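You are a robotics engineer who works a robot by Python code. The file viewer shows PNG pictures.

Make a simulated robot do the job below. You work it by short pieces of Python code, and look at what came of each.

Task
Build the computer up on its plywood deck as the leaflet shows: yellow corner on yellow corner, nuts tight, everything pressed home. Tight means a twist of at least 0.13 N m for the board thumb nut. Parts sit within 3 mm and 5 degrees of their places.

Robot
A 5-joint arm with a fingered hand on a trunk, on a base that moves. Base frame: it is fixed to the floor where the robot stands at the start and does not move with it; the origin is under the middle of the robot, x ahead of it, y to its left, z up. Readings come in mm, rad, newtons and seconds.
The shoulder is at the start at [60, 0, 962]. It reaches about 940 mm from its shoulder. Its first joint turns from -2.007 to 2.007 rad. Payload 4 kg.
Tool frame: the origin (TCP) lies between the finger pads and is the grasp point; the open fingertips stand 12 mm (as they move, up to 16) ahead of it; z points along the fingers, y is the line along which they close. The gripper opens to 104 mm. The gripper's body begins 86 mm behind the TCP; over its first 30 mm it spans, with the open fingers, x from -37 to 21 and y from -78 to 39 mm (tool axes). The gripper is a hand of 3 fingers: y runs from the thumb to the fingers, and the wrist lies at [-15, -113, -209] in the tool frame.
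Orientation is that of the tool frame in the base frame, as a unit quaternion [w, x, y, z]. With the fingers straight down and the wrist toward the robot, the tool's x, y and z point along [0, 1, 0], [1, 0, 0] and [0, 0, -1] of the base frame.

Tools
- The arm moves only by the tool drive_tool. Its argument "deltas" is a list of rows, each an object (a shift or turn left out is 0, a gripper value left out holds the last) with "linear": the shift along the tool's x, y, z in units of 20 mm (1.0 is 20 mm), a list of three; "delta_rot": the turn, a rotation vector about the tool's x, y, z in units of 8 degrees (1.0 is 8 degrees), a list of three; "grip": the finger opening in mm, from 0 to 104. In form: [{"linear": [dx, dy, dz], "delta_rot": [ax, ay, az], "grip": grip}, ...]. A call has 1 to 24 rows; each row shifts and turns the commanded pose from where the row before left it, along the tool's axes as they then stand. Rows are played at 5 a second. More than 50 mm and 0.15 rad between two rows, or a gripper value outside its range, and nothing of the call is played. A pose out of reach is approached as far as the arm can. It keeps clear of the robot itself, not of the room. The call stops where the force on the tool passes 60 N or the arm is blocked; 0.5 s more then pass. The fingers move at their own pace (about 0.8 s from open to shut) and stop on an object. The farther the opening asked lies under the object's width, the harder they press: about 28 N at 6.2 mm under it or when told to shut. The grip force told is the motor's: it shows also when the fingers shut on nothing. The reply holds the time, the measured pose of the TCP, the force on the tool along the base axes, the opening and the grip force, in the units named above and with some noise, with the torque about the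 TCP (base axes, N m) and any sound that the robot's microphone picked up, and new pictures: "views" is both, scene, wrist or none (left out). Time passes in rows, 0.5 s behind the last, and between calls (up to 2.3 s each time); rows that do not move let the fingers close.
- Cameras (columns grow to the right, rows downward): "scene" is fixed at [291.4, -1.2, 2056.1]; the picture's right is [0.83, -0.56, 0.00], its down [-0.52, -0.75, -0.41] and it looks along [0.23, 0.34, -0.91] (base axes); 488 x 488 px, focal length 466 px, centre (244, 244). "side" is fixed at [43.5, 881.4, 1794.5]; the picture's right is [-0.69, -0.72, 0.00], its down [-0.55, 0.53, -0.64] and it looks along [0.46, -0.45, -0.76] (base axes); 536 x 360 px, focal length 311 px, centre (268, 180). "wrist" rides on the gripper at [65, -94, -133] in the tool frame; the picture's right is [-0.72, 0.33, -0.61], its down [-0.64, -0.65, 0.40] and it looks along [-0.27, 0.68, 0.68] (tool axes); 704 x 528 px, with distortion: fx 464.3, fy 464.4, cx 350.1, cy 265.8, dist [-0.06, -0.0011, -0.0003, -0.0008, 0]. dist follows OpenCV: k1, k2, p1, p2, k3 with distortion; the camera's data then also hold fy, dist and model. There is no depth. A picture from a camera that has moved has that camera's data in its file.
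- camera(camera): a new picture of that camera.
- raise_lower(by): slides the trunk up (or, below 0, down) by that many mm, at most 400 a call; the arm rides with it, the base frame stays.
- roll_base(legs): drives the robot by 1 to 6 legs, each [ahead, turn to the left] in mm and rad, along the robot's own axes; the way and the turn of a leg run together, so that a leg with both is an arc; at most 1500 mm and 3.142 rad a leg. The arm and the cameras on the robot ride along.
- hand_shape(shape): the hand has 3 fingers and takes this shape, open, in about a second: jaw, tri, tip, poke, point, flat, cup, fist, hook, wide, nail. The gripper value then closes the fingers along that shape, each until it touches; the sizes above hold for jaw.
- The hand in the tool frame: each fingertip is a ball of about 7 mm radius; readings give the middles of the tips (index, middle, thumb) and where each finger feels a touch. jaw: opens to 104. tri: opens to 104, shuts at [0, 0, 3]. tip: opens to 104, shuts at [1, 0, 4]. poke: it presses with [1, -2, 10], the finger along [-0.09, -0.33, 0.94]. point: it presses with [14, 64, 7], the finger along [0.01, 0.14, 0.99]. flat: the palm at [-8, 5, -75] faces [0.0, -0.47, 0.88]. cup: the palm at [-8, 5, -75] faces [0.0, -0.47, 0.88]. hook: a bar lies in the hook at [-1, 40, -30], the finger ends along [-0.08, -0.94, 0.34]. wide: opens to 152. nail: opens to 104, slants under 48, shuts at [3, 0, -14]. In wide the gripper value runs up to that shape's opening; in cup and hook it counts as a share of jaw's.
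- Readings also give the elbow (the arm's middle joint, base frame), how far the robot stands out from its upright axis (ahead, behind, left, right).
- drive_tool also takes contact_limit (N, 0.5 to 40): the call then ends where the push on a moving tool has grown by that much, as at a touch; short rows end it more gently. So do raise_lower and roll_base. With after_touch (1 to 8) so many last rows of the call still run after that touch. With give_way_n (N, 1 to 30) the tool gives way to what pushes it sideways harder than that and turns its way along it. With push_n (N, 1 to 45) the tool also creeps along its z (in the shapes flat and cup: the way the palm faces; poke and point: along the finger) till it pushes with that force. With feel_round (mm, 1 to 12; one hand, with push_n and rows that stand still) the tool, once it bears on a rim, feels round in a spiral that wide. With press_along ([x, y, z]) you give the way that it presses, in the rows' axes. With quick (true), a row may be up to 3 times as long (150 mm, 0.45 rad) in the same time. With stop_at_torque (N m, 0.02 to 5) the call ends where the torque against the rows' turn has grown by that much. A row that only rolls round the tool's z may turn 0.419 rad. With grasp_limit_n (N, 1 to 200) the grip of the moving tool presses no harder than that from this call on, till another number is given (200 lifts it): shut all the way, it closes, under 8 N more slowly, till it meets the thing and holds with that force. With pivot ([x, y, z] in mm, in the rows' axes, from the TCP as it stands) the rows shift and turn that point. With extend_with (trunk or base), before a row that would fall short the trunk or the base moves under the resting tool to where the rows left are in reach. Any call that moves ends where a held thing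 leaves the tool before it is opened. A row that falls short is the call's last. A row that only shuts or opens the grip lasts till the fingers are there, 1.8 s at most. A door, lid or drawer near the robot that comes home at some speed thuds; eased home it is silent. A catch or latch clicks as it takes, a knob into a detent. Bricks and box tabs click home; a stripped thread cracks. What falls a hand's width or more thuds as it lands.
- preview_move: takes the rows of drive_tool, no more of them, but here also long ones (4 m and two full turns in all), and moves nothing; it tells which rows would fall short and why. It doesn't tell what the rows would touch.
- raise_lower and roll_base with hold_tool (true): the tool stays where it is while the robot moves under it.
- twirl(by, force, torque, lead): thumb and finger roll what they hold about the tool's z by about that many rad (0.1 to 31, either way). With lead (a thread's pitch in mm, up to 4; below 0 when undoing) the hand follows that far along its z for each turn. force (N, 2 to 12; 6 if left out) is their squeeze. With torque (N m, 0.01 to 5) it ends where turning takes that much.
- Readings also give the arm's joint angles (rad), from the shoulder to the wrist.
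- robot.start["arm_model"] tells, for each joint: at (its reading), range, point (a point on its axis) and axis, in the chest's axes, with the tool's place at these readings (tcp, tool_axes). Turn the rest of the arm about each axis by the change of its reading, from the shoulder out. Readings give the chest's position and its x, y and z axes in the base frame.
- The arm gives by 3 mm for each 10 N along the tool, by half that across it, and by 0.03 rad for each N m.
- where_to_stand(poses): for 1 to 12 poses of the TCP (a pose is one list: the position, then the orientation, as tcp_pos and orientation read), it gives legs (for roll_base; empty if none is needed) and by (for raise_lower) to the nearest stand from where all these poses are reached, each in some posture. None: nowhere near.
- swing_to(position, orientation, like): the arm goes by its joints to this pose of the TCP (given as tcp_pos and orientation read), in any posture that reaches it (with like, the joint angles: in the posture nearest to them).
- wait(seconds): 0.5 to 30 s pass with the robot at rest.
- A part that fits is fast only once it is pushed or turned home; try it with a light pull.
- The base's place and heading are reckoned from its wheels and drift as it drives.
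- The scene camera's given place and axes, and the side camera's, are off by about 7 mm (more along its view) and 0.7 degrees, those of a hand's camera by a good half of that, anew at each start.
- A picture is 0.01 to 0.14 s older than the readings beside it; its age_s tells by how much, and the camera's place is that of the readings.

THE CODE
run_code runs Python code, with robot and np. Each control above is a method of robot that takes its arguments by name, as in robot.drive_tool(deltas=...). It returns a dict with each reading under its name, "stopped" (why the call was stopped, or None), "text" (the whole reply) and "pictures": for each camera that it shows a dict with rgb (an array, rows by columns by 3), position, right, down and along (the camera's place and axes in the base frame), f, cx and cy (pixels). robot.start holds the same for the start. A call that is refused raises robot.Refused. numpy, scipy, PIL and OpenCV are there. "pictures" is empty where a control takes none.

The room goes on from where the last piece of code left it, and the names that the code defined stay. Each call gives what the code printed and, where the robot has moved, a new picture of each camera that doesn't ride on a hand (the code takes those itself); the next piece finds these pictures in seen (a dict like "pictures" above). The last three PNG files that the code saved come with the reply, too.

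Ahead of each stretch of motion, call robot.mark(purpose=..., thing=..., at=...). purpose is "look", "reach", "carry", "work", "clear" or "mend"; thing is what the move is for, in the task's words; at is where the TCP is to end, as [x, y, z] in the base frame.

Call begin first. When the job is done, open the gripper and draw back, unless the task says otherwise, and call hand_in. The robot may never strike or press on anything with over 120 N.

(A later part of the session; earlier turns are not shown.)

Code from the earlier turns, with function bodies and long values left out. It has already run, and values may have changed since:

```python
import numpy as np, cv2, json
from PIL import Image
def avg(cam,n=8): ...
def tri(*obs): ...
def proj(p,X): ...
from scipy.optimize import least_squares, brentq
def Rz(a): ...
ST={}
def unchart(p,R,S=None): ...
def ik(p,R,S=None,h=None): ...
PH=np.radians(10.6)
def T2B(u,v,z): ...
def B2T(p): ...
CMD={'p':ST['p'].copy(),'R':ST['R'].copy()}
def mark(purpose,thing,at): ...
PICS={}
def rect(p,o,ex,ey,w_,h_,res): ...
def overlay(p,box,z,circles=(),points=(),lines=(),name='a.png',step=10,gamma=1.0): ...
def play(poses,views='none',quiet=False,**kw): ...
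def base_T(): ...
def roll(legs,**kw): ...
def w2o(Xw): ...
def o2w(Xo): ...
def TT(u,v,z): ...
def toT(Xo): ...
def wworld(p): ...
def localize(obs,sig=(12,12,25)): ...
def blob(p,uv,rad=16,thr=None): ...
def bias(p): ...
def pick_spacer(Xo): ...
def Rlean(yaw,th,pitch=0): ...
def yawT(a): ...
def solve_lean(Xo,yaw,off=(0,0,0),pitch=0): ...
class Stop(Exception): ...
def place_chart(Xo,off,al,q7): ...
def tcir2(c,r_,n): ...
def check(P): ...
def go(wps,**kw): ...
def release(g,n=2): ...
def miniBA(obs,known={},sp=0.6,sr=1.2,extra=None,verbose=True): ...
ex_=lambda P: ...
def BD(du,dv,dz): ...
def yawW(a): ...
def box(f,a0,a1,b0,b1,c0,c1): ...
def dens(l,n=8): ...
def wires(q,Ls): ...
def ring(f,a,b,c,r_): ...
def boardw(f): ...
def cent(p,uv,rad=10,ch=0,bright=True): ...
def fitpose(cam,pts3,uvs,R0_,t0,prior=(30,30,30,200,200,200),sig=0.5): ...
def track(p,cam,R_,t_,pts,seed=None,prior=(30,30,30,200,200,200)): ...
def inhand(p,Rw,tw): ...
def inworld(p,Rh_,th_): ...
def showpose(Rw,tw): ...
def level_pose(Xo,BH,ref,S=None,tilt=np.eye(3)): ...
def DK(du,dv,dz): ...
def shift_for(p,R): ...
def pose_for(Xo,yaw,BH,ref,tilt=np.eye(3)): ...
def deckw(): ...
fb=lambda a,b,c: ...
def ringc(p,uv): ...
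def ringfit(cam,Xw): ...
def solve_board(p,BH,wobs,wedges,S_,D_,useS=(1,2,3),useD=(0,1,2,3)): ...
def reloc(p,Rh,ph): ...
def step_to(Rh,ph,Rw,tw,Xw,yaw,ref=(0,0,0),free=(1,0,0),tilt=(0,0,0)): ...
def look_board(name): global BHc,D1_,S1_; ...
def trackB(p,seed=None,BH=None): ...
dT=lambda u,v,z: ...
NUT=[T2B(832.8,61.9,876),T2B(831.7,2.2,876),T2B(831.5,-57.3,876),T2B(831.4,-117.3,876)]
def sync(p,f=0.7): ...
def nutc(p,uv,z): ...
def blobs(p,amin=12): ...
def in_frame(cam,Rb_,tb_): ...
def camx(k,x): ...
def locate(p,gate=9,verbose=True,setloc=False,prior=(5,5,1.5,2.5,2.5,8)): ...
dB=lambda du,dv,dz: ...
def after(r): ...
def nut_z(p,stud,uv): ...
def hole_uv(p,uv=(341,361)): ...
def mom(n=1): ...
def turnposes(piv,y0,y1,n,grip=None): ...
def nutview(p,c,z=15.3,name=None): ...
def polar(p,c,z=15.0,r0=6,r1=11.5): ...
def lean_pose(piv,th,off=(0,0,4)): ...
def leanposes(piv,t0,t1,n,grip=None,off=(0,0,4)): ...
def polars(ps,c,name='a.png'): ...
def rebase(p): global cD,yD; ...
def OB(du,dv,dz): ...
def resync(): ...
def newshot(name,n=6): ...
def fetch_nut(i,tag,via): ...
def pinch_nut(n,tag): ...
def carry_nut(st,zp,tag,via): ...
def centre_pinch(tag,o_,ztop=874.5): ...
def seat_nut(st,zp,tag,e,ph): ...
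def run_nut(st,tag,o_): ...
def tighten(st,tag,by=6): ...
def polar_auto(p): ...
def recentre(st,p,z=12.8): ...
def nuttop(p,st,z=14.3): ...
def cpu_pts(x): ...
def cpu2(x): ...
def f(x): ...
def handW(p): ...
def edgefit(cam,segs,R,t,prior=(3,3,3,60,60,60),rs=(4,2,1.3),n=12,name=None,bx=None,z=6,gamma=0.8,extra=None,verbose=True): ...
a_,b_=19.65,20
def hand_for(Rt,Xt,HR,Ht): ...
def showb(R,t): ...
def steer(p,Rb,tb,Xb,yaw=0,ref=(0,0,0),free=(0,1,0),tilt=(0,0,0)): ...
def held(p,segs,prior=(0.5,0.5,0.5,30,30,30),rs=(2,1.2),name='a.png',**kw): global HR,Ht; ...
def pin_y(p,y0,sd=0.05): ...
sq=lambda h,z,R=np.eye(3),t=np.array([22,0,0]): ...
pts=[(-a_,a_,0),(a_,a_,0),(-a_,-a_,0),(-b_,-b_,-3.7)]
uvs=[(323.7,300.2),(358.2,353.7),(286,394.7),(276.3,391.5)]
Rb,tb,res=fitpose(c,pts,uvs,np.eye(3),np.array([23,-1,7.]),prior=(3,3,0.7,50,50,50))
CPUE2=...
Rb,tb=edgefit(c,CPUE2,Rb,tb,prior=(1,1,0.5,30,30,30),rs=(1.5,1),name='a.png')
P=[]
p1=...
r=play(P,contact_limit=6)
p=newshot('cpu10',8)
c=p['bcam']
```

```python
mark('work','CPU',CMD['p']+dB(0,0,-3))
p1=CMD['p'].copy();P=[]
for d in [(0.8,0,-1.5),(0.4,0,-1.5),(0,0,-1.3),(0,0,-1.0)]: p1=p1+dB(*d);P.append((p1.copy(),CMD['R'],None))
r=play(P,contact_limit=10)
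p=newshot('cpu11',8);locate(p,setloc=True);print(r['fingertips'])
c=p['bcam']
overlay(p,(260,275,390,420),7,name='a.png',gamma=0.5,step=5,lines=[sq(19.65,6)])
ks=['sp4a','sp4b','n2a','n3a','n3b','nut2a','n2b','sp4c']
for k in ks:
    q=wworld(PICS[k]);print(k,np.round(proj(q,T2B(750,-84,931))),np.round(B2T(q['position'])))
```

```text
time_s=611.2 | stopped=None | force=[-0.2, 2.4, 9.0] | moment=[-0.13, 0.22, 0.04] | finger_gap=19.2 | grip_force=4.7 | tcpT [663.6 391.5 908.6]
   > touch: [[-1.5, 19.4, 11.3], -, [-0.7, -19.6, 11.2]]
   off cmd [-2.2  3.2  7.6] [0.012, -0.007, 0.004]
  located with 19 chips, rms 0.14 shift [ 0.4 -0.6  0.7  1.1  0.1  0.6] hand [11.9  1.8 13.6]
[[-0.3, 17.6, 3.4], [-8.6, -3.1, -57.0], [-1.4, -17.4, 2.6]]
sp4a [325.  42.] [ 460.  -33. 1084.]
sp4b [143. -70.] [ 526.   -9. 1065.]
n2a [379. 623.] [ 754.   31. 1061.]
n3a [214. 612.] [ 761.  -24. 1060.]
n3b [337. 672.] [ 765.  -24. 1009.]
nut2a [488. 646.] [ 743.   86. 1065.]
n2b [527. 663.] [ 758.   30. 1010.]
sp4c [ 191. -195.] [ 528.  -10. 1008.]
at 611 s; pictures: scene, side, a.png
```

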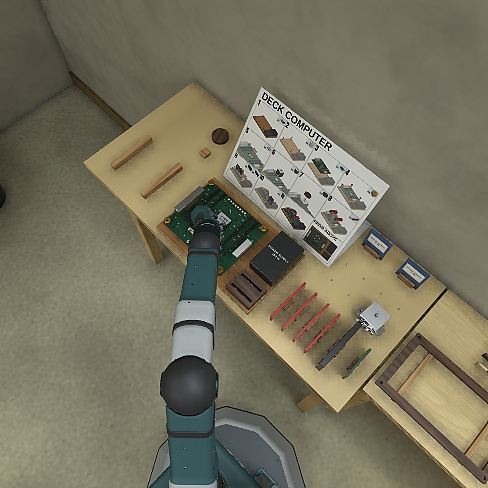

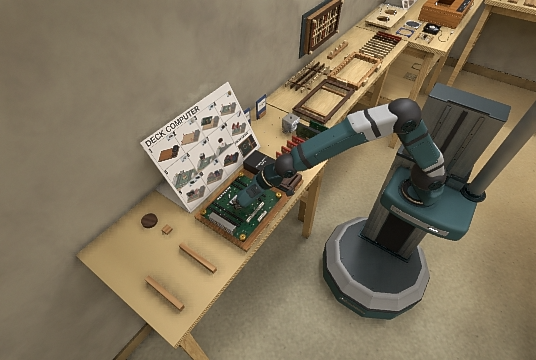

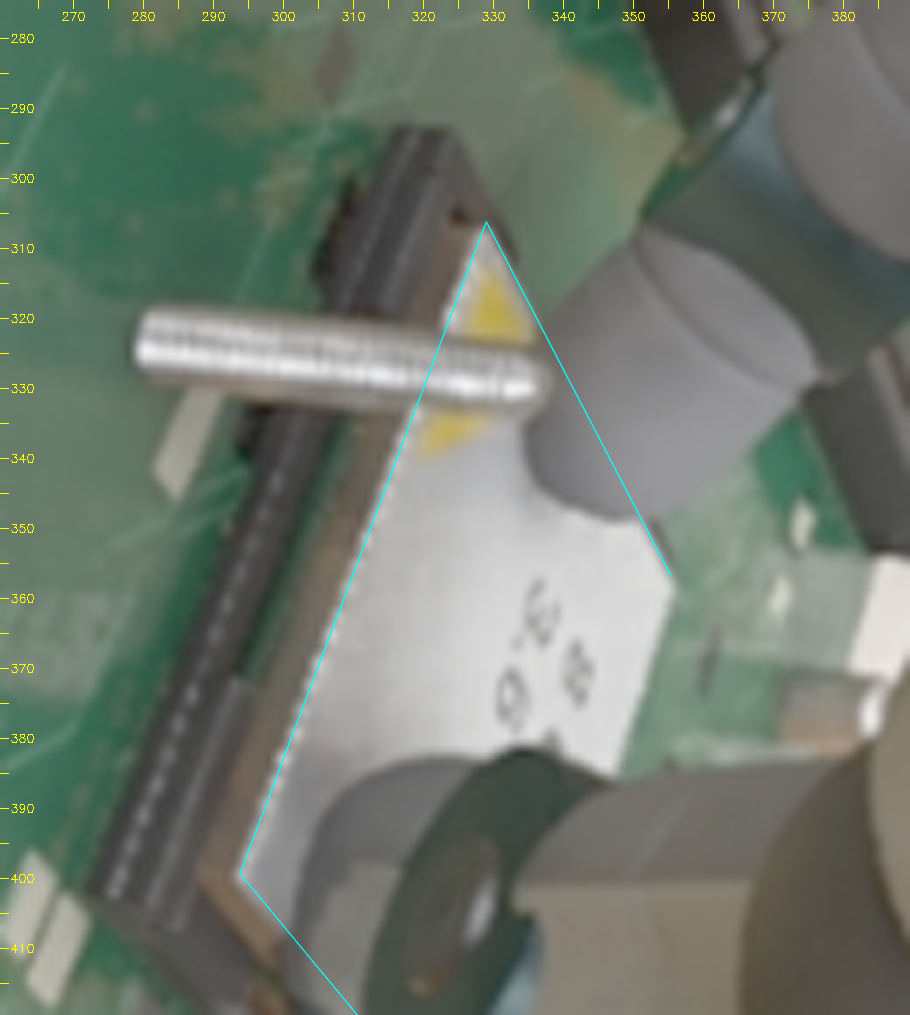

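```python
overlay(PICS['sp4a'],(150,0,480,330),3.6,name='a.png',step=20,gamma=0.8)
S_=seen['side'];overlay(dict(rgb=avg('side')['rgb'] if isinstance(avg('side'),dict) else avg('side')),(255,95,345,185),10,name='b.png',step=10,gamma=0.8)
best=[]
LF=lambda a,s:T2B(789+150*s,a,860+265*s)
for k in PICS:
    try: q=wworld(PICS[k])
    except Exception: continue
    uv=proj(q,np.array([LF(350,0.45),LF(250,0.45)]));d=(LF(300,0.45)-q['position']);
    if d@q['along']>0 and (uv>0).all() and (uv[:,0]<704).all() and (uv[:,1]<528).all(): best.append((k,np.round(uv).tolist(),round(np.linalg.norm(d))))
print(best)
```

```text
Traceback (most recent call last):
  File "code156", line 2, in <module>
    S_=seen['side'];overlay(dict(rgb=avg('side')['rgb'] if isinstance(avg('side'),dict) else avg('side')),(255,95,345,185),10,name='b.png',step=10,gamma=0.8)
                    ~~~~~~~^^^^^^^^^^^^^^^^^^^^^^^^^^^^^^^^^^^^^^^^^^^^^^^^^^^^^^^^^^^^^^^^^^^^^^^^^^^^^^^^^^^^^^^^^^^^^^^^^^^^^^^^^^^^^^^^^^^^^^^^^^^^^^^^^^
  File "code9", line 8, in overlay
    src=p['rgb'][y0:y1,x0:x1]
        ~~~~~~~~^^^^^^^^^^^^^
TypeError: tuple indices must be integers or slices, not tuple
at 611 s; pictures: a.png
```

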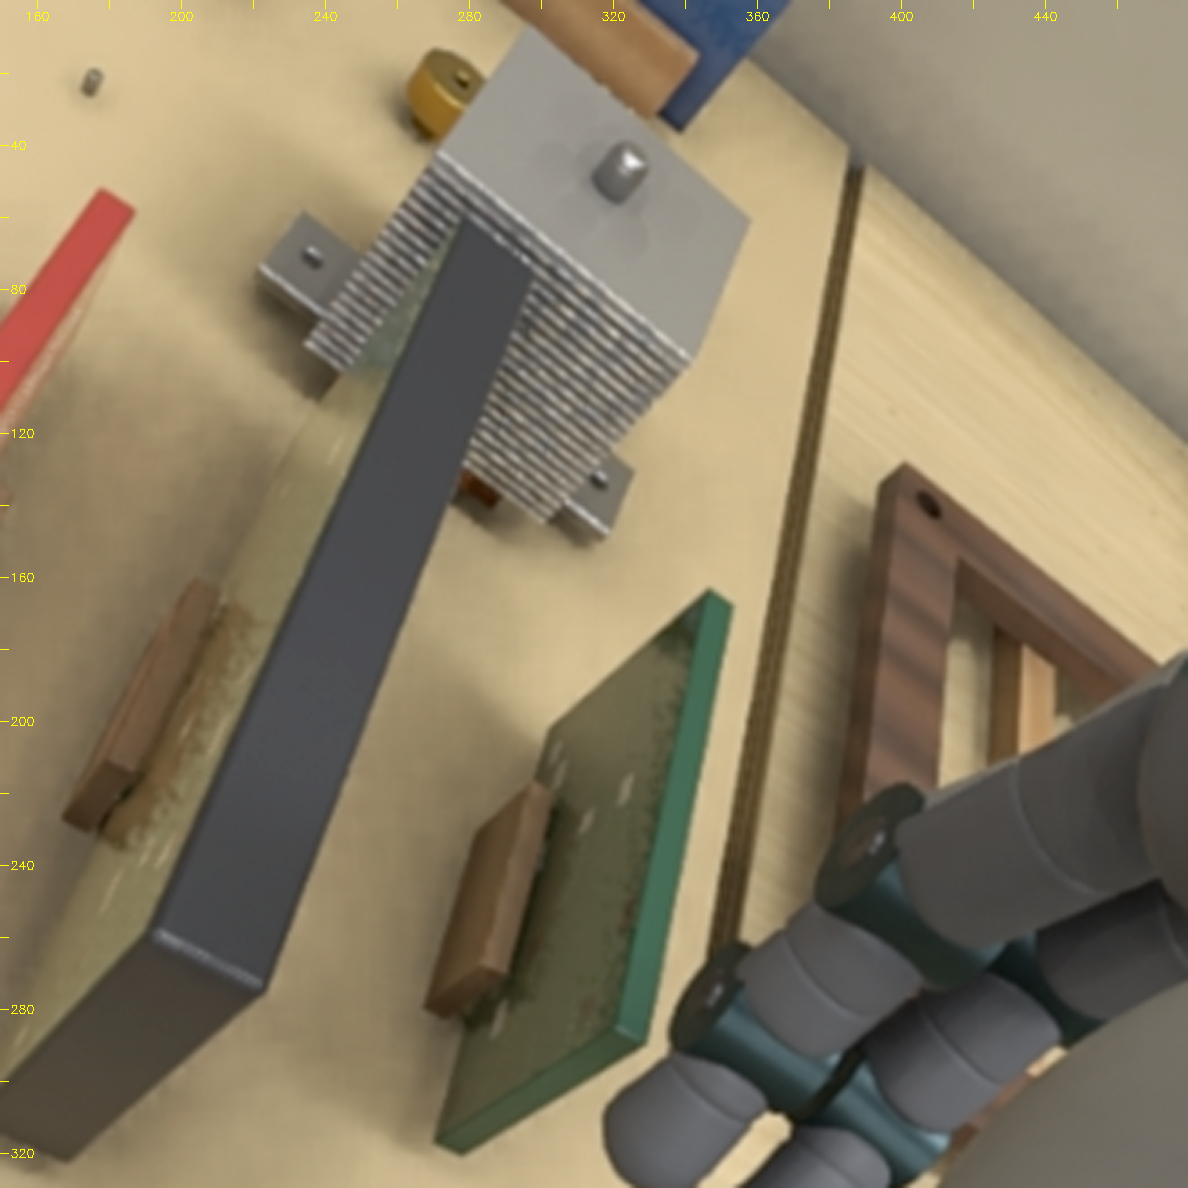

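```python
best=[]
LF=lambda a,s:T2B(789+150*s,a,860+265*s)
for k in PICS:
    try: q=wworld(PICS[k])
    except Exception: continue
    uv=proj(q,np.array([LF(350,0.45),LF(250,0.45)]));d=(LF(300,0.45)-q['position']);
    if d@q['along']>0 and (uv>0).all() and (uv[:,0]<704).all() and (uv[:,1]<528).all(): best.append((k,np.round(uv).tolist(),round(np.linalg.norm(d))))
print(best)
ex=T2B(0,-1,0);ey=-(LF(0,1)-LF(0,0))/np.linalg.norm(LF(0,1)-LF(0,0))
for k,nm in(('leaf1','a.png'),('leaf2','b.png')):
    Image.fromarray(rect(wworld(PICS[k]),LF(509,0.66),ex,ey,418,200,4)).save(nm)
```

```text
[('leaf1', [[170.0, 209.0], [192.0, 313.0]], 452), ('leaf2', [[170.0, 210.0], [192.0, 313.0]], 452), ('sBRa', [[447.0, 126.0], [552.0, 289.0]], 252), ('sBRb', [[486.0, 97.0], [597.0, 269.0]], 246), ('sBRc', [[536.0, 58.0], [656.0, 244.0]], 237), ('sFRa', [[479.0, 18.0], [558.0, 121.0]], 403), ('sFRb', [[499.0, 1.0], [580.0, 107.0]], 398), ('nFRa', [[549.0, 99.0], [617.0, 206.0]], 411), ('nFRb', [[560.0, 85.0], [631.0, 195.0]], 406), ('nFRc', [[566.0, 79.0], [638.0, 190.0]], 404), ('nFRd', [[573.0, 76.0], [645.0, 188.0]], 405), ('nFRe', [[575.0, 74.0], [648.0, 186.0]], 405), ('nFRf', [[577.0, 73.0], [649.0, 185.0]], 405), ('nFRg', [[580.0, 72.0], [654.0, 185.0]], 403), ('nFRh', [[544.0, 18.0], [635.0, 122.0]], 396), ('nFRi', [[580.0, 74.0], [653.0, 187.0]], 403), ('nFRj', [[584.0, 71.0], [657.0, 185.0]], 402), ('nFRn', [[606.0, 280.0], [625.0, 404.0]], 431), ('nFRp', [[562.0, 86.0], [632.0, 195.0]], 412), ('nFRq', [[581.0, 71.0], [653.0, 183.0]], 408), ('nFRr', [[581.0, 71.0], [652.0, 183.0]], 409), ('n3c', [[463.0, 84.0], [580.0, 250.0]], 244), ('n3d', [[460.0, 68.0], [579.0, 237.0]], 242), ('n3e', [[466.0, 63.0], [586.0, 234.0]], 240), ('n3e2', [[466.0, 63.0], [586.0, 234.0]], 240), ('n3e3',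 [[466.0, 67.0], [585.0, 238.0]], 240), ('n3e4', [[475.0, 59.0], [596.0, 232.0]], 239), ('n3e5', [[478.0, 56.0], [599.0, 229.0]], 239), ('n3f', [[483.0, 51.0], [606.0, 226.0]], 238), ('n3g', [[489.0, 53.0], [612.0, 229.0]], 238)]
at 611 s; pictures: a.png, b.png
```

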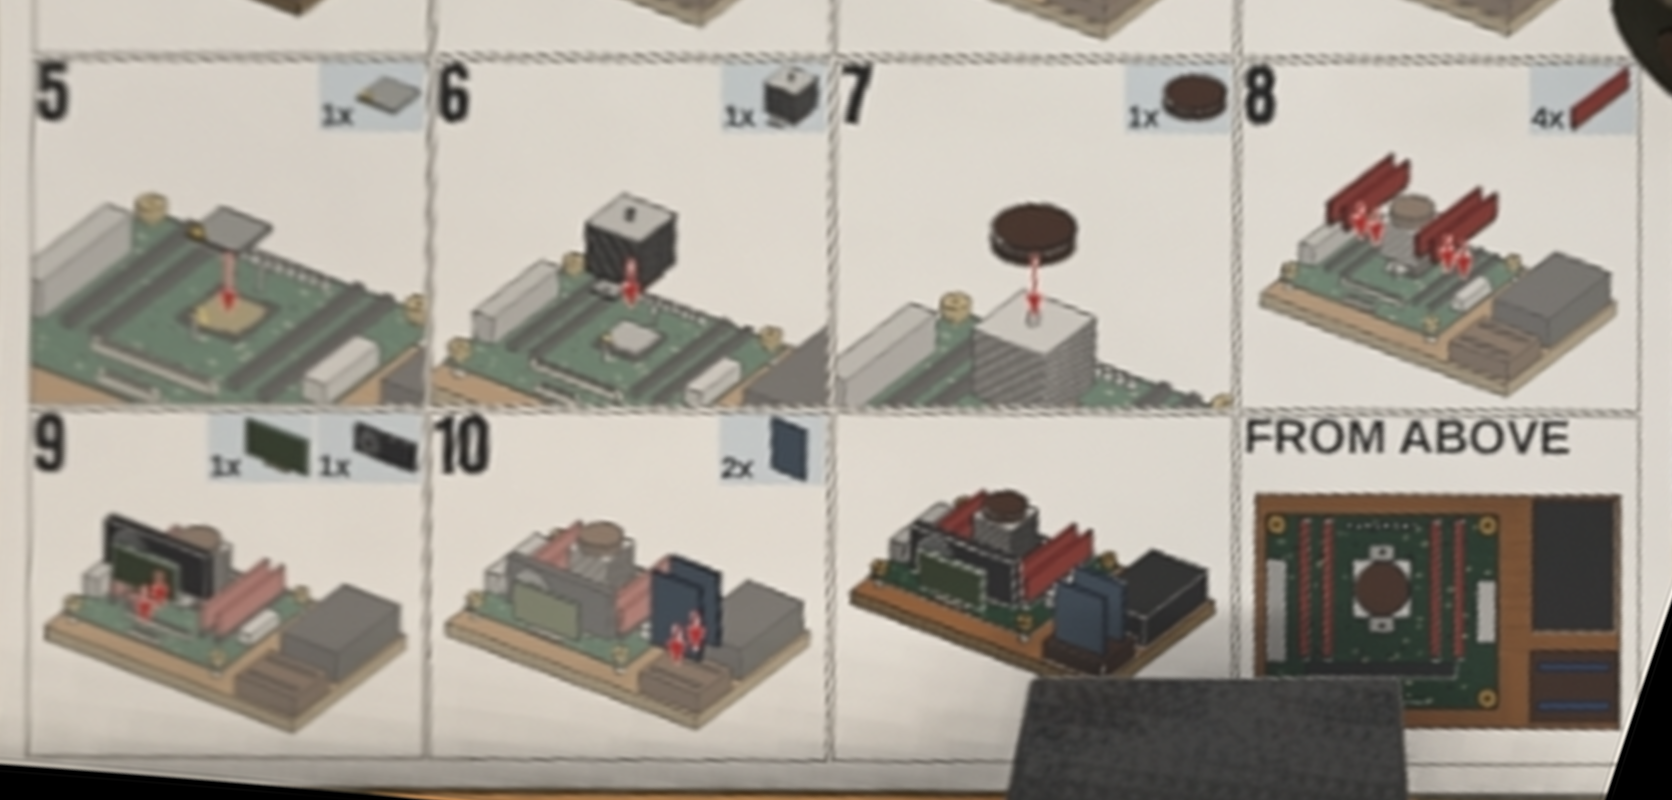

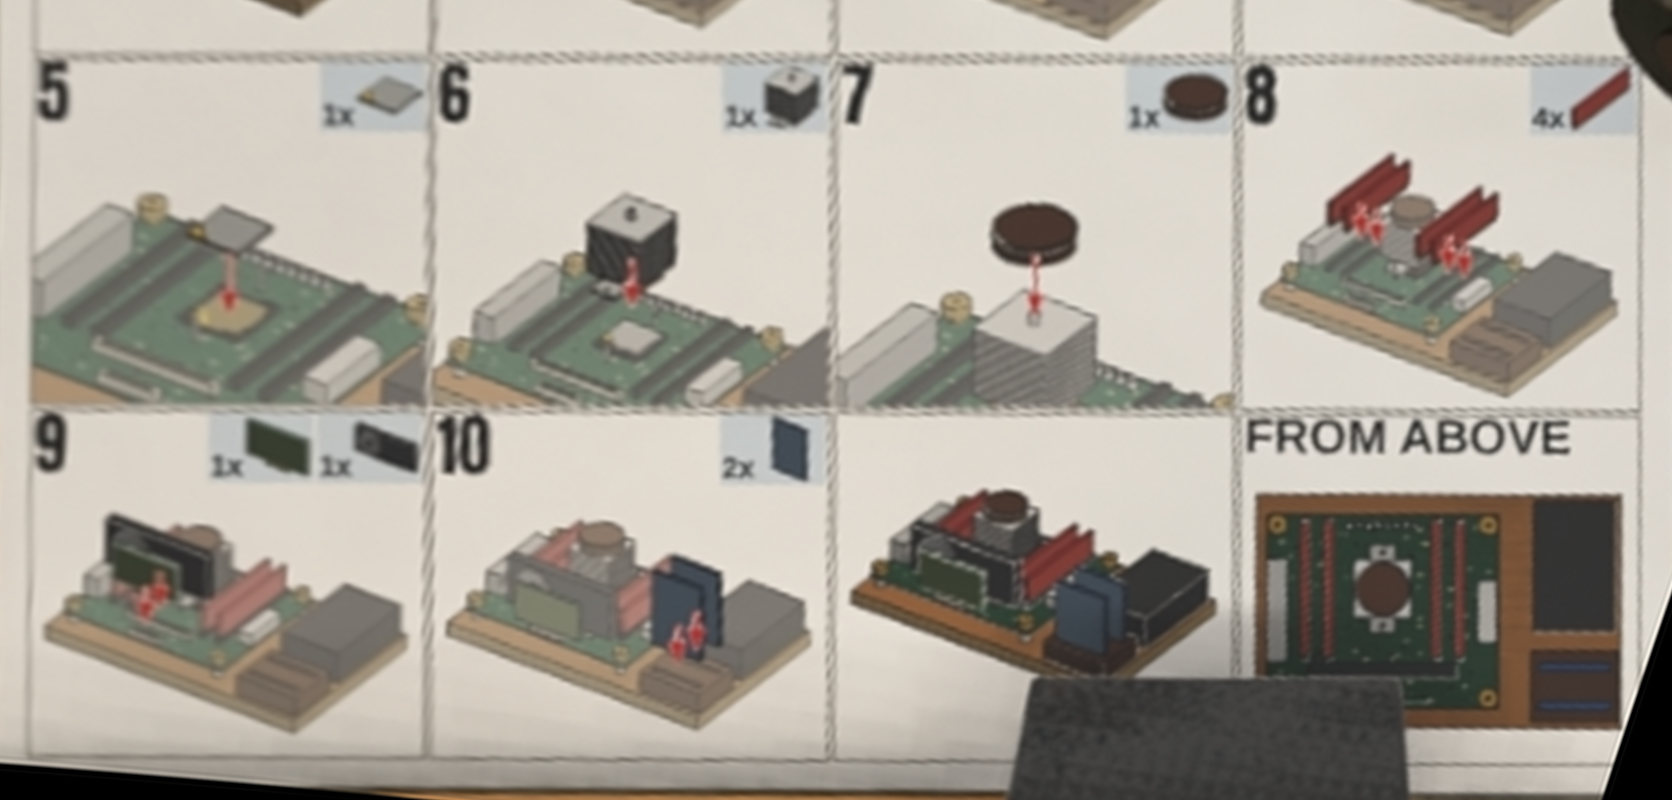

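```python
def base_after(legs,c=None,h=None):
    c=ST['c'].copy() if c is None else c.copy();h=ST['h'] if h is None else h
    for s,f in legs:
        d=np.array([s,0,0.]) if abs(f)<1e-6 else s*np.array([np.sin(f)/f,(1-np.cos(f))/f,0]);c=c+Rz(h)@d;h+=f
    return c,h,c+Rz(h)@np.array([60,0,0.])
def before(p,R,legs):
    "the pose, before the drive, that the drive turns into p,R"
    c,h,S=base_after(legs);M=Rz(ST['h']-h);return ST['c']+M@(p-c),M@R
def legs_for(p,R,mk,x0):
    x=least_squares(lambda x:[1000*unchart(p,R,base_after(mk(x[0]))[2])[2]],[x0]).x[0];legs=mk(x);c,h,S=base_after(legs);j=ik(p,R,S,h)
    print('legs',np.round(legs,3).tolist(),'base',toT(c),round(np.degrees(h-yawT(0)),1),'joints',None if j is None else np.round(j,2));return legs
OFFJ=np.array([-1,0,3.5])
RK=Rlean(yawT(-90),np.radians(40));pK=TT(749.5,-85,914)-RK@OFFJ
dh=yawT(57)-ST['h']
legs=legs_for(pK,RK,lambda x:[(x,0),(90,dh)],450)
c,h,S=base_after(legs);alK,qK,_,psi=unchart(pK,RK,S);print(alK,qK,np.degrees(psi-yawT(0)))
pre=pK+[0,0,105]-220*np.array([np.cos(psi),np.sin(psi),0]);pb,Rb_=before(pre,RK,legs);print(toT(pre),toT(pb),np.round(ik(pb,Rb_),2),unchart(CMD['p'],CMD['R'])[:2])
```

```text
legs [[465.822, 0.0], [90.0, -0.583]] base [184.7 429.  961.2] 57.0 joints [ 1.9  0.7  1.3  0.2  0.9 -0. ]
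2.2291556805632005 0.9486501245422857 -49.53263703051209
[ 605.2   82.4 1022.3] [ 705.2 -179.6 1022.3] [ 1.9  0.   2.   0.2  0.9 -0. ] (np.float64(2.2808209363005916), np.float64(-0.8713407839251956))
at 611 s; pictures: none, as the robot has not moved
```

```python
al,q7,_,_=unchart(CMD['p'],CMD['R']);t0=toT(CMD['p'])
mark('clear','CPU',CMD['p']+[0,0,50])
go([(TT(t0[0],t0[1],925),al,q7),(TT(t0[0]-5,t0[1]-10,965),al,q7)],step=30,grip=50)
p=newshot('cpu12');locate(p,setloc=True);c=p['bcam']
overlay(p,(120,260,290,440),5,name='a.png',gamma=0.6,lines=[sq(19.65,6)])
mark('reach','cooler',pK)
go([(TT(680,230,1015),2.4,-0.3),(pb,alK,qK)],step=48,rstep=0.14,grip=70)
r=after(robot.hand_shape(shape='jaw'));resync()
r=roll(legs)
```

```text
time_s=612.4 | stopped=None | force=[-0.1, 0.7, 0.3] | moment=[-0.01, 0.01, -0.01] | finger_gap=49.5 | grip_force=0.1 | tcpT [660.2 379.1 964.3]
   off cmd [-0.1  1.1 -0.7] [-0.004, -0.001, 0.005]
  located with 27 chips, rms 0.08 shift [ 0.   1.2 -0.3  0.7 -0.5  0.2] hand [ 8.9 -9.  68.7]
time_s=617.1 | stopped=None | force=[0.1, 0.4, -0.5] | moment=[0.04, 0.01, -0.01] | finger_gap=70.0 | grip_force=0.1 | tcpT [ 707.6 -180.9 1022. ]
   off cmd [ 2.9  1.8 -0.3] [0.001, 0.001, 0.005]
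time_s=618.0 | stopped=None | force=[0.1, 0.7, 0.3] | moment=[0.0, 0.01, 0.02] | finger_gap=91.5 | grip_force=0.0 | tcpT [ 708.5 -182.  1022.2]
time_s=622.6 | stopped=None | force=[-0.1, -0.5, -0.5] | moment=[0.0, -0.02, 0.03] | finger_gap=103.7 | grip_force=0.0 | tcpT [ 603.2   87.8 1022.2]
   base [186.8 443.5  56. ] shoulder [220.3 493.2 961.2] odo [103.7, 468.0, 1.16] stands [286.0, 286.0, 326.0, 591.0] off cmd [ 1.4 -1.6  1.2] [-0.001, 0.002, 0.001]
at 623 s; pictures: scene, side, a.png
```

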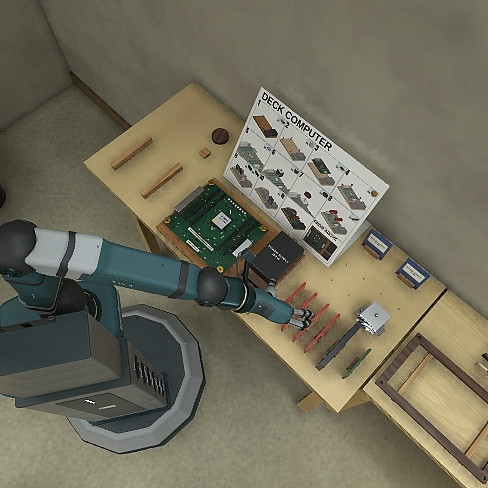

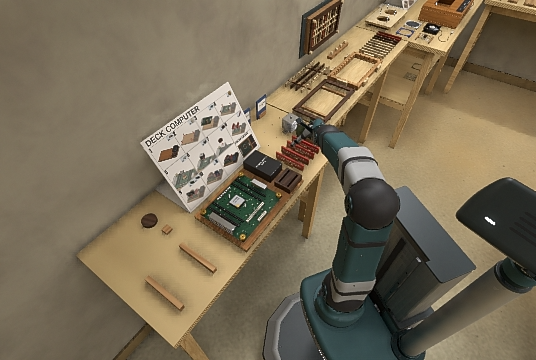

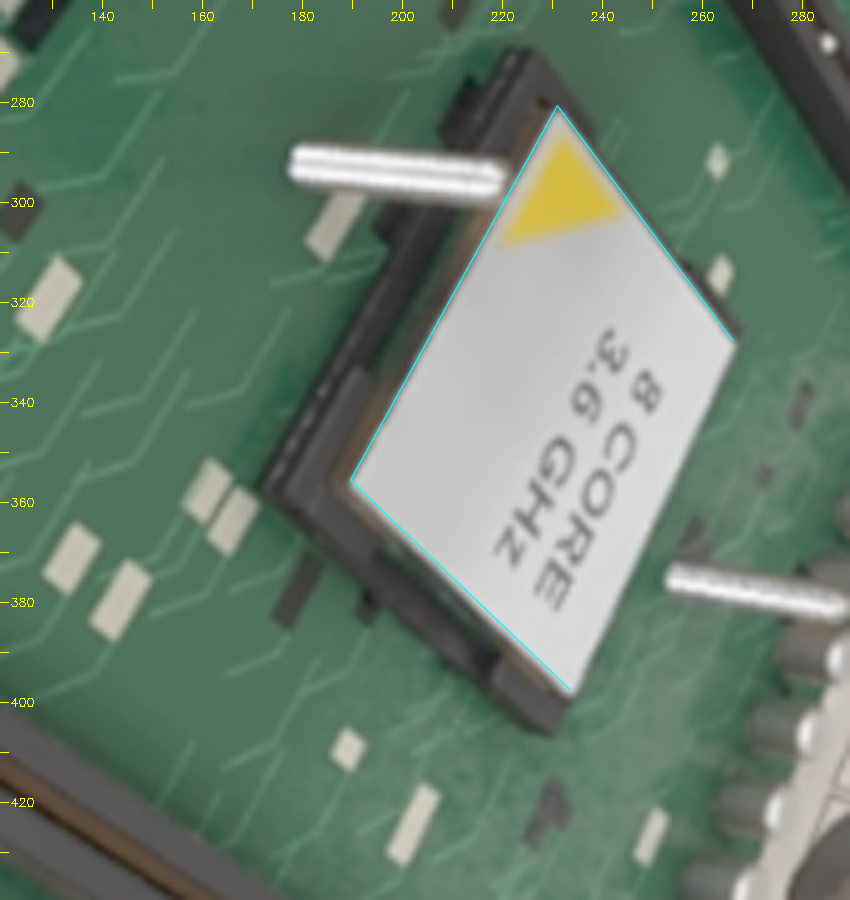

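```python
p=newshot('co1',10);q=wworld(p)
overlay(p,(0,0,704,528),2,step=50,lines=wires(q,box(T2B,722,777,-113,-57,875,931)+box(T2B,556,706,-74,-60,866,933)))
```

```text
at 623 s; pictures: a.png
```

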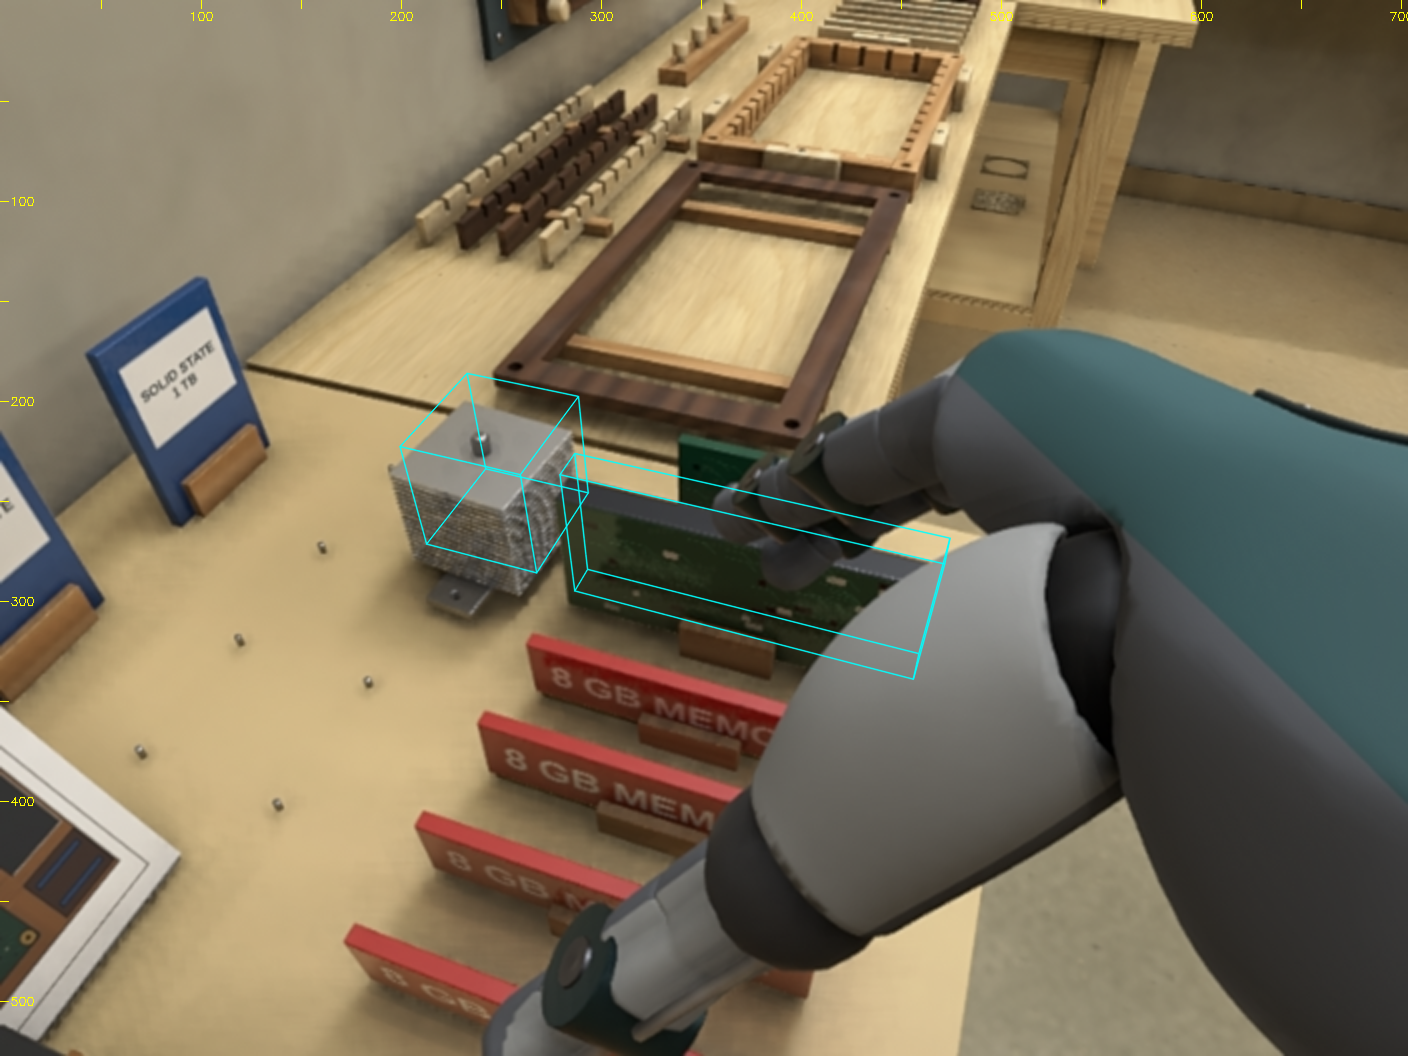

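```python
print([B2T(n_) for n_ in NUT])
pins=[cent(p,uv,5,ch=0,bright=False) for uv in[(70,376),(120,320),(161,274)]];print(pins)
obs=[(p,NUT[i]*[1,1,0]+[0,0,862.5],np.array(uv)) for i,uv in enumerate(pins)]+[(p,T2B(789,91,861),np.array([90.3,427]))]
localize(obs);q=wworld(p)
overlay(p,(180,180,320,320),7,step=5,gamma=0.9)
```

```text
[array([832.8,  61.9, 876. ]), array([831.7,   2.2, 876. ]), array([831.5, -57.3, 876. ]), array([ 831.4, -117.3,  876. ])]
[(70.31312463256907, 376.61588771310994), (119.34992753623189, 320.05311594202897), (160.61648418491484, 274.09641119221413)]
localize [-3.4  5.8  4.3] res px [-0.4 -0.7  0.3  0.1 -0.3 -0.1  0.3  0.6] shoulderT [218.4 486.7 961.2] dyaw deg -0.22
at 623 s; pictures: a.png
```

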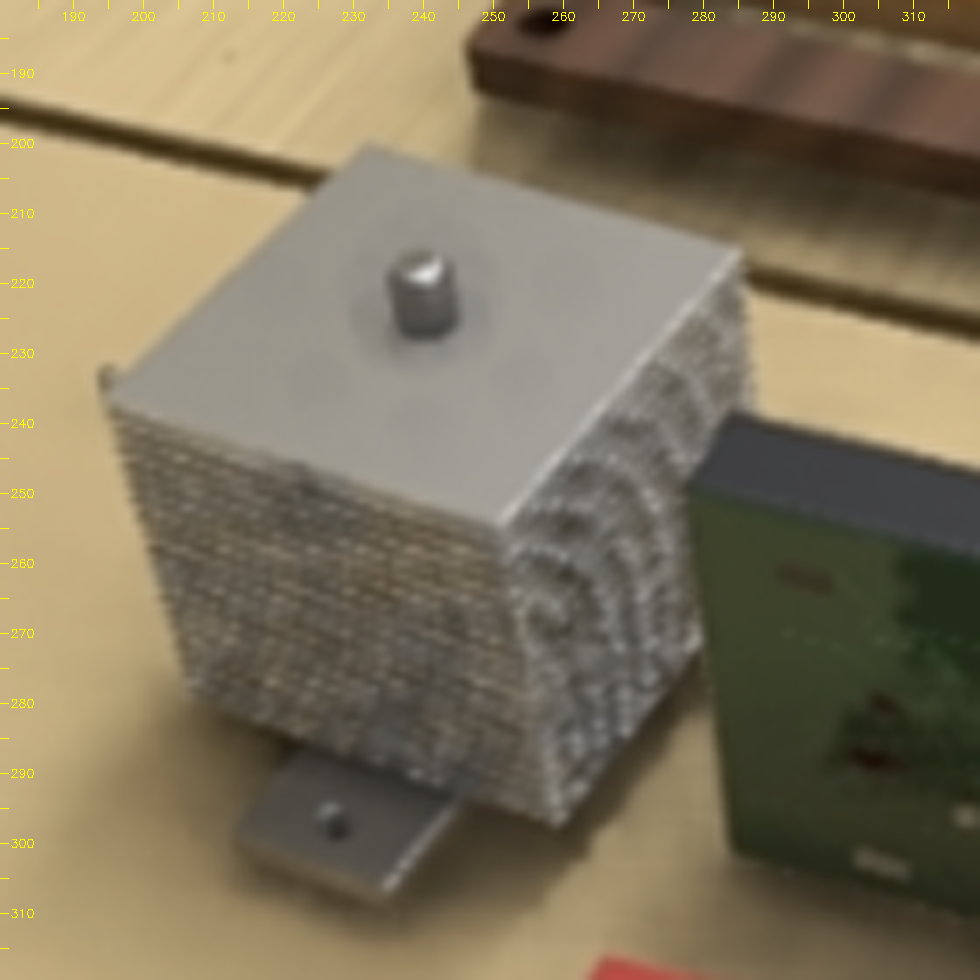

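```python
q4=wworld(PICS['sp4a'])
def cool_m(x):
    w_,hf,he,el,ew,hs=x
    return dict(FL=(-w_,w_,0),FR=(-w_,-w_,0),BL=(w_,w_,0),BR=(w_,-w_,0),fFL=(-w_,w_,-hf),fFR=(-w_,-w_,-hf),eFL=(-ew,el,-he),eBL=(ew,el,-he),eFR=(-ew,-el,-he),eBR=(ew,-el,-he),hL=(0,36,-he),hR=(0,-36,-he),st=(0,0,hs))
o1=dict(BL=(194.7,236),FL=(251,254.2),FR=(285.7,215.2),BR=(232,199.7),fFL=(259,297.7),eFL=(235,305.5),eBL=(212.5,298.2),hL=(227.3,297.3),st=(239.7,218))
o4=dict(FL=(271.7,41.5),FR=(342.3,98.3),BR=(358,60.5),fFL=(234.3,95.7),fFR=(301,145),eFL=(221.7,73.5),eBL=(234,58),hL=(236.3,71.3),eFR=(318,147.5),eBR=(326,130.5),hR=(316,133.3),st=(324.5,44.5))
def f(x):
    m=cool_m(x[4:10]);W=lambda k:T2B(*(x[:3]+Rz(x[3]/100)@m[k]))
    return np.r_[np.hstack([proj(q,W(k))-uv for k,uv in o1.items()]+[proj(q4,W(k)+T2B(x[10],x[11],0))-uv for k,uv in o4.items()])/0.5,x[10:]/2.5]
s=least_squares(f,[750,-85,925,0,28,45,50,43,9,7,0,0]);print(np.round(s.x,2),np.round(s.fun,1),np.sqrt(np.diag(np.linalg.inv(s.jac.T@s.jac))).round(2));KX=s.x
print('gpu back top corners',[B2T(tri((q,*a),(q4,*b))[0]) for a,b in[((277.5,249),(279,60)),((284,238),(297.5,73))]])
```

```text
[749.7 -83.1 922.6  -8.8  27.5  50.4  54.1  42.3  11.6   6.8   0.5  -1.6] [-0.8 -0.5  0.3 -0.6 -0.7 -0.8 -0.1  0.2  0.7 -1.  -0.2  1.6 -0.  -0.1  0.9 -0.1 -0.1  1.2  0.3 -0.5 -0.4  2.7 -0.  -0.3  0.5 -0.6 -2.3 -0.2  1.  -0.2  0.6
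 -0.1 -0.7  0.1  1.3 -0.  -0.4 -0.6 -0.4  0.5  0.4 -0.7  0.2 -0.6] [0.7 1.  0.9 0.3 0.2 0.4 0.3 0.3 0.2 0.3 0.9 0.7]
gpu back top corners [array([705.7, -62. , 926.8]), array([705.8, -74.8, 927.4])]
at 623 s; pictures: none, as the robot has not moved
```

```python
KC=KX[:3].copy();Ky=KX[3]/100
pK,RK,alK,qK,th=solve_lean(TT(KC[0],KC[1],KC[2]-14),yawT(-92),OFFJ);print(np.degrees(th),np.round(ik(pK,RK),2))
sync(p,0.7)
go([(pK+dT(-60,60,85),alK,qK),(pK+dT(-8,0,42),alK,qK)],step=42,grip=80)
p=newshot('co2',8);q=wworld(p);print(bias(p),ST['r']['fingertips'])
w_=27.7
KE=[((-w_,-24,0),(-w_,24,0)),((w_,-24,0),(w_,24,0)),((-24,w_,0),(24,w_,0)),((-24,-w_,0),(24,-w_,0))]
KW=box(lambda a,b,c:np.array([a,b,c],float),-w_,w_,-w_,w_,-50.4,0)+[np.array([[-11.6,sg*28,-54],[-11.6,sg*42.3,-54],[11.6,sg*42.3,-54],[11.6,sg*28,-54]]) for sg in(1,-1)]
Rw,tw=Rz(PH+Ky),T2B(*KC)
overlay(p,(0,0,704,528),2,step=50,lines=wires(q,[l@Rw.T+tw for l in KW]))
```

```text
42.95585631170854 [1.9 0.8 1.3 0.1 1.  0. ]
time_s=624.4 | stopped=None | force=[-0.4, 0.3, -0.3] | moment=[-0.01, -0.02, 0.03] | finger_gap=79.3 | grip_force=0.0 | tcpT [738.7 -79.8 954.7]
   off cmd [-0.8 -1.4  0.8] [0.002, 0.0, -0.002]
[-0.7 -1.1  0.5] [[6.5, 46.1, 4.4], [-10.7, 47.4, 3.4], [0.3, -47.5, 3.6]]
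at 624 s; pictures: scene, side, a.png
```

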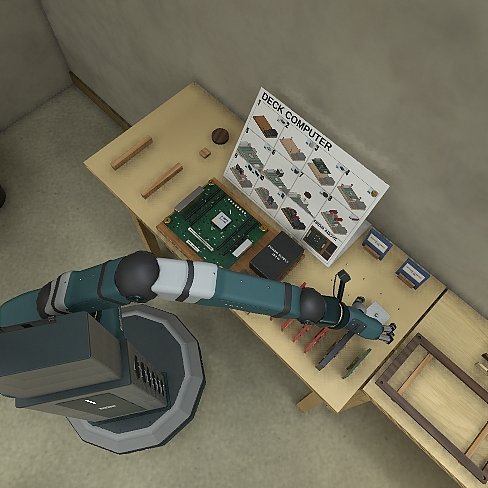

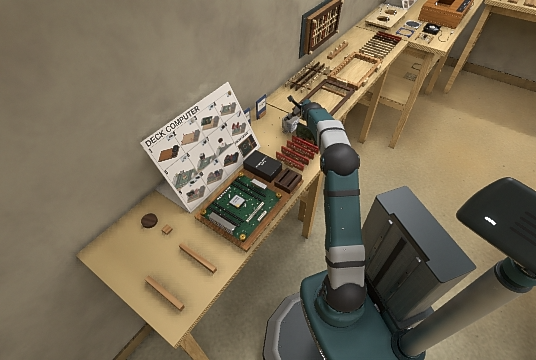

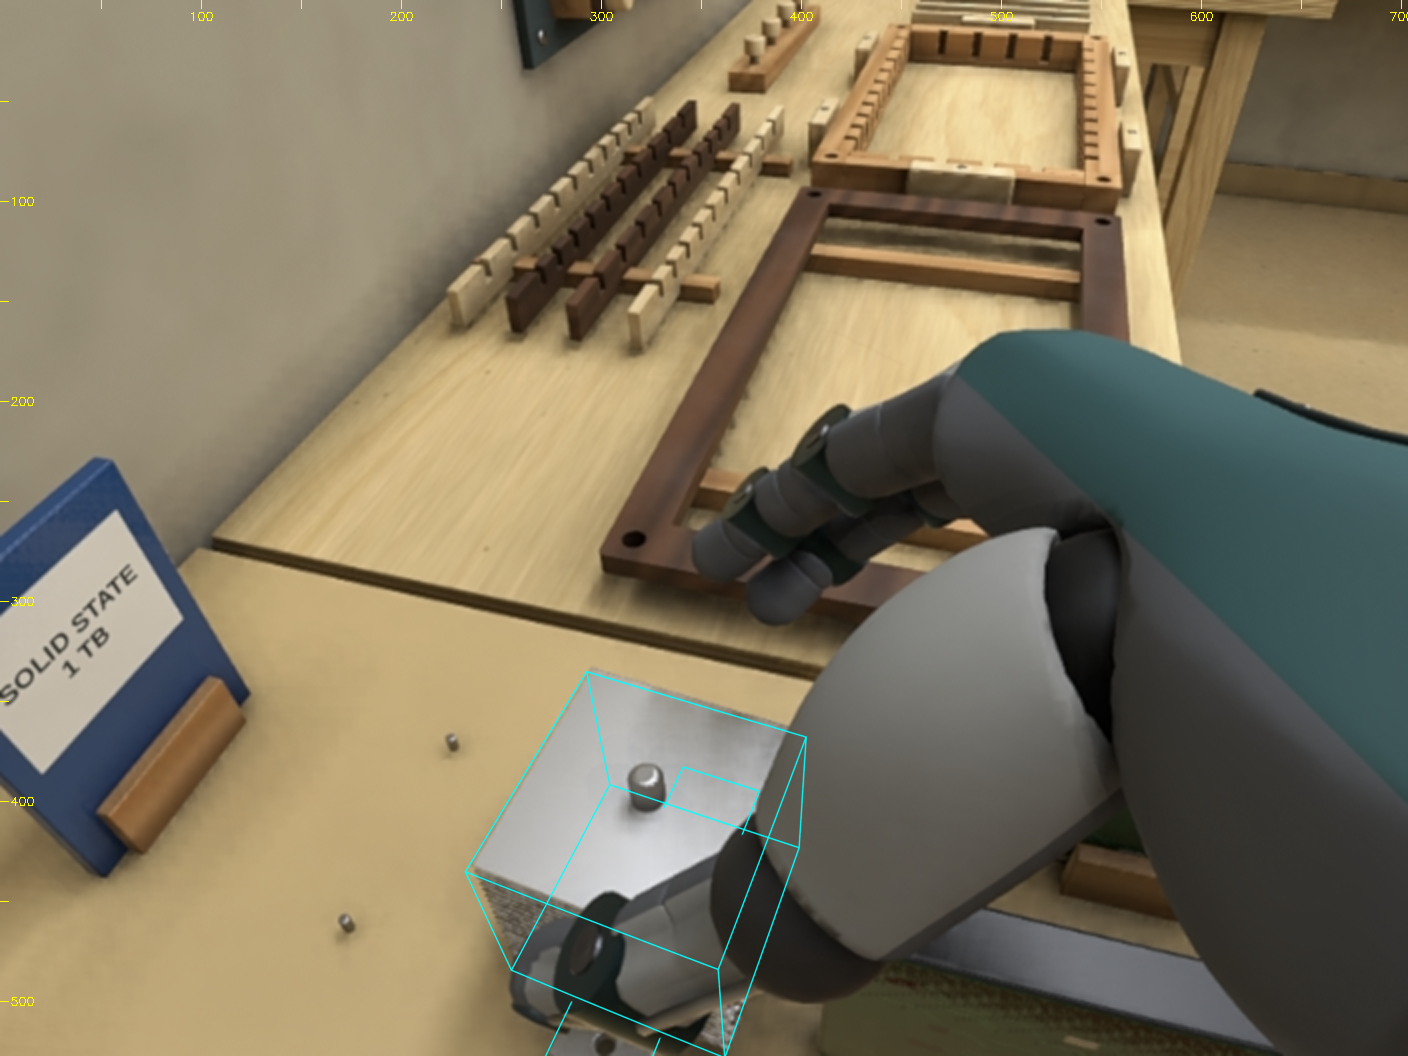

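```python
KE=[((w_,-24,0),(w_,24,0)),((2,w_,0),(25,w_,0)),((-20,-w_,0),(24,-w_,0))]
Rw,tw=edgefit(q,KE,Rw,tw,prior=(2,2,0.3,1,1,15),rs=(4,2));showpose(Rw,tw);KC=B2T(tw)
sync(p,0.8)
pK,RK,alK,qK,th=solve_lean(TT(KC[0],KC[1],KC[2]-14),yawT(-92),OFFJ)
go([(pK+dT(-1,0,15),alK,qK),(pK,alK,qK)],step=18,grip=74)
p=newshot('co3',6);q=wworld(p);print(bias(p))
overlay(p,(150,200,480,528),3,step=20,lines=wires(q,[l@Rw.T+tw for l in KW]))
ph,Rh=handW(p);print('tips in cooler',[np.round(Rw.T@(ph+Rh@np.array(t_)-tw),1) for t_ in ST['r']['fingertips']])
```

```text
edgefit 36 of 36 med [-0. -0. -0.] shift [-0.7 -1.7  0.   0.   0.  -3.8] sd [0.1 0.1 0.2 1.  1.  3.1]
  centre [748.7 -84.6 922.6] rot about u,v,z deg [0.0, 0.0, -5.25]
time_s=625.5 | stopped=None | force=[0.2, 0.1, 0.4] | moment=[0.01, 0.0, 0.01] | finger_gap=73.0 | grip_force=0.0 | tcpT [748.8 -80.4 911.6]
   off cmd [ 2.   0.  -0.3] [0.002, -0.006, -0.002]
[ 1.4  0.1 -1.3]
tips in cooler [array([  8.5, -43.4, -10.5]), array([ -3.1, -45.3, -22.5]), array([ -0.7,  44.6, -14.2])]
at 626 s; pictures: scene, side, a.png
```

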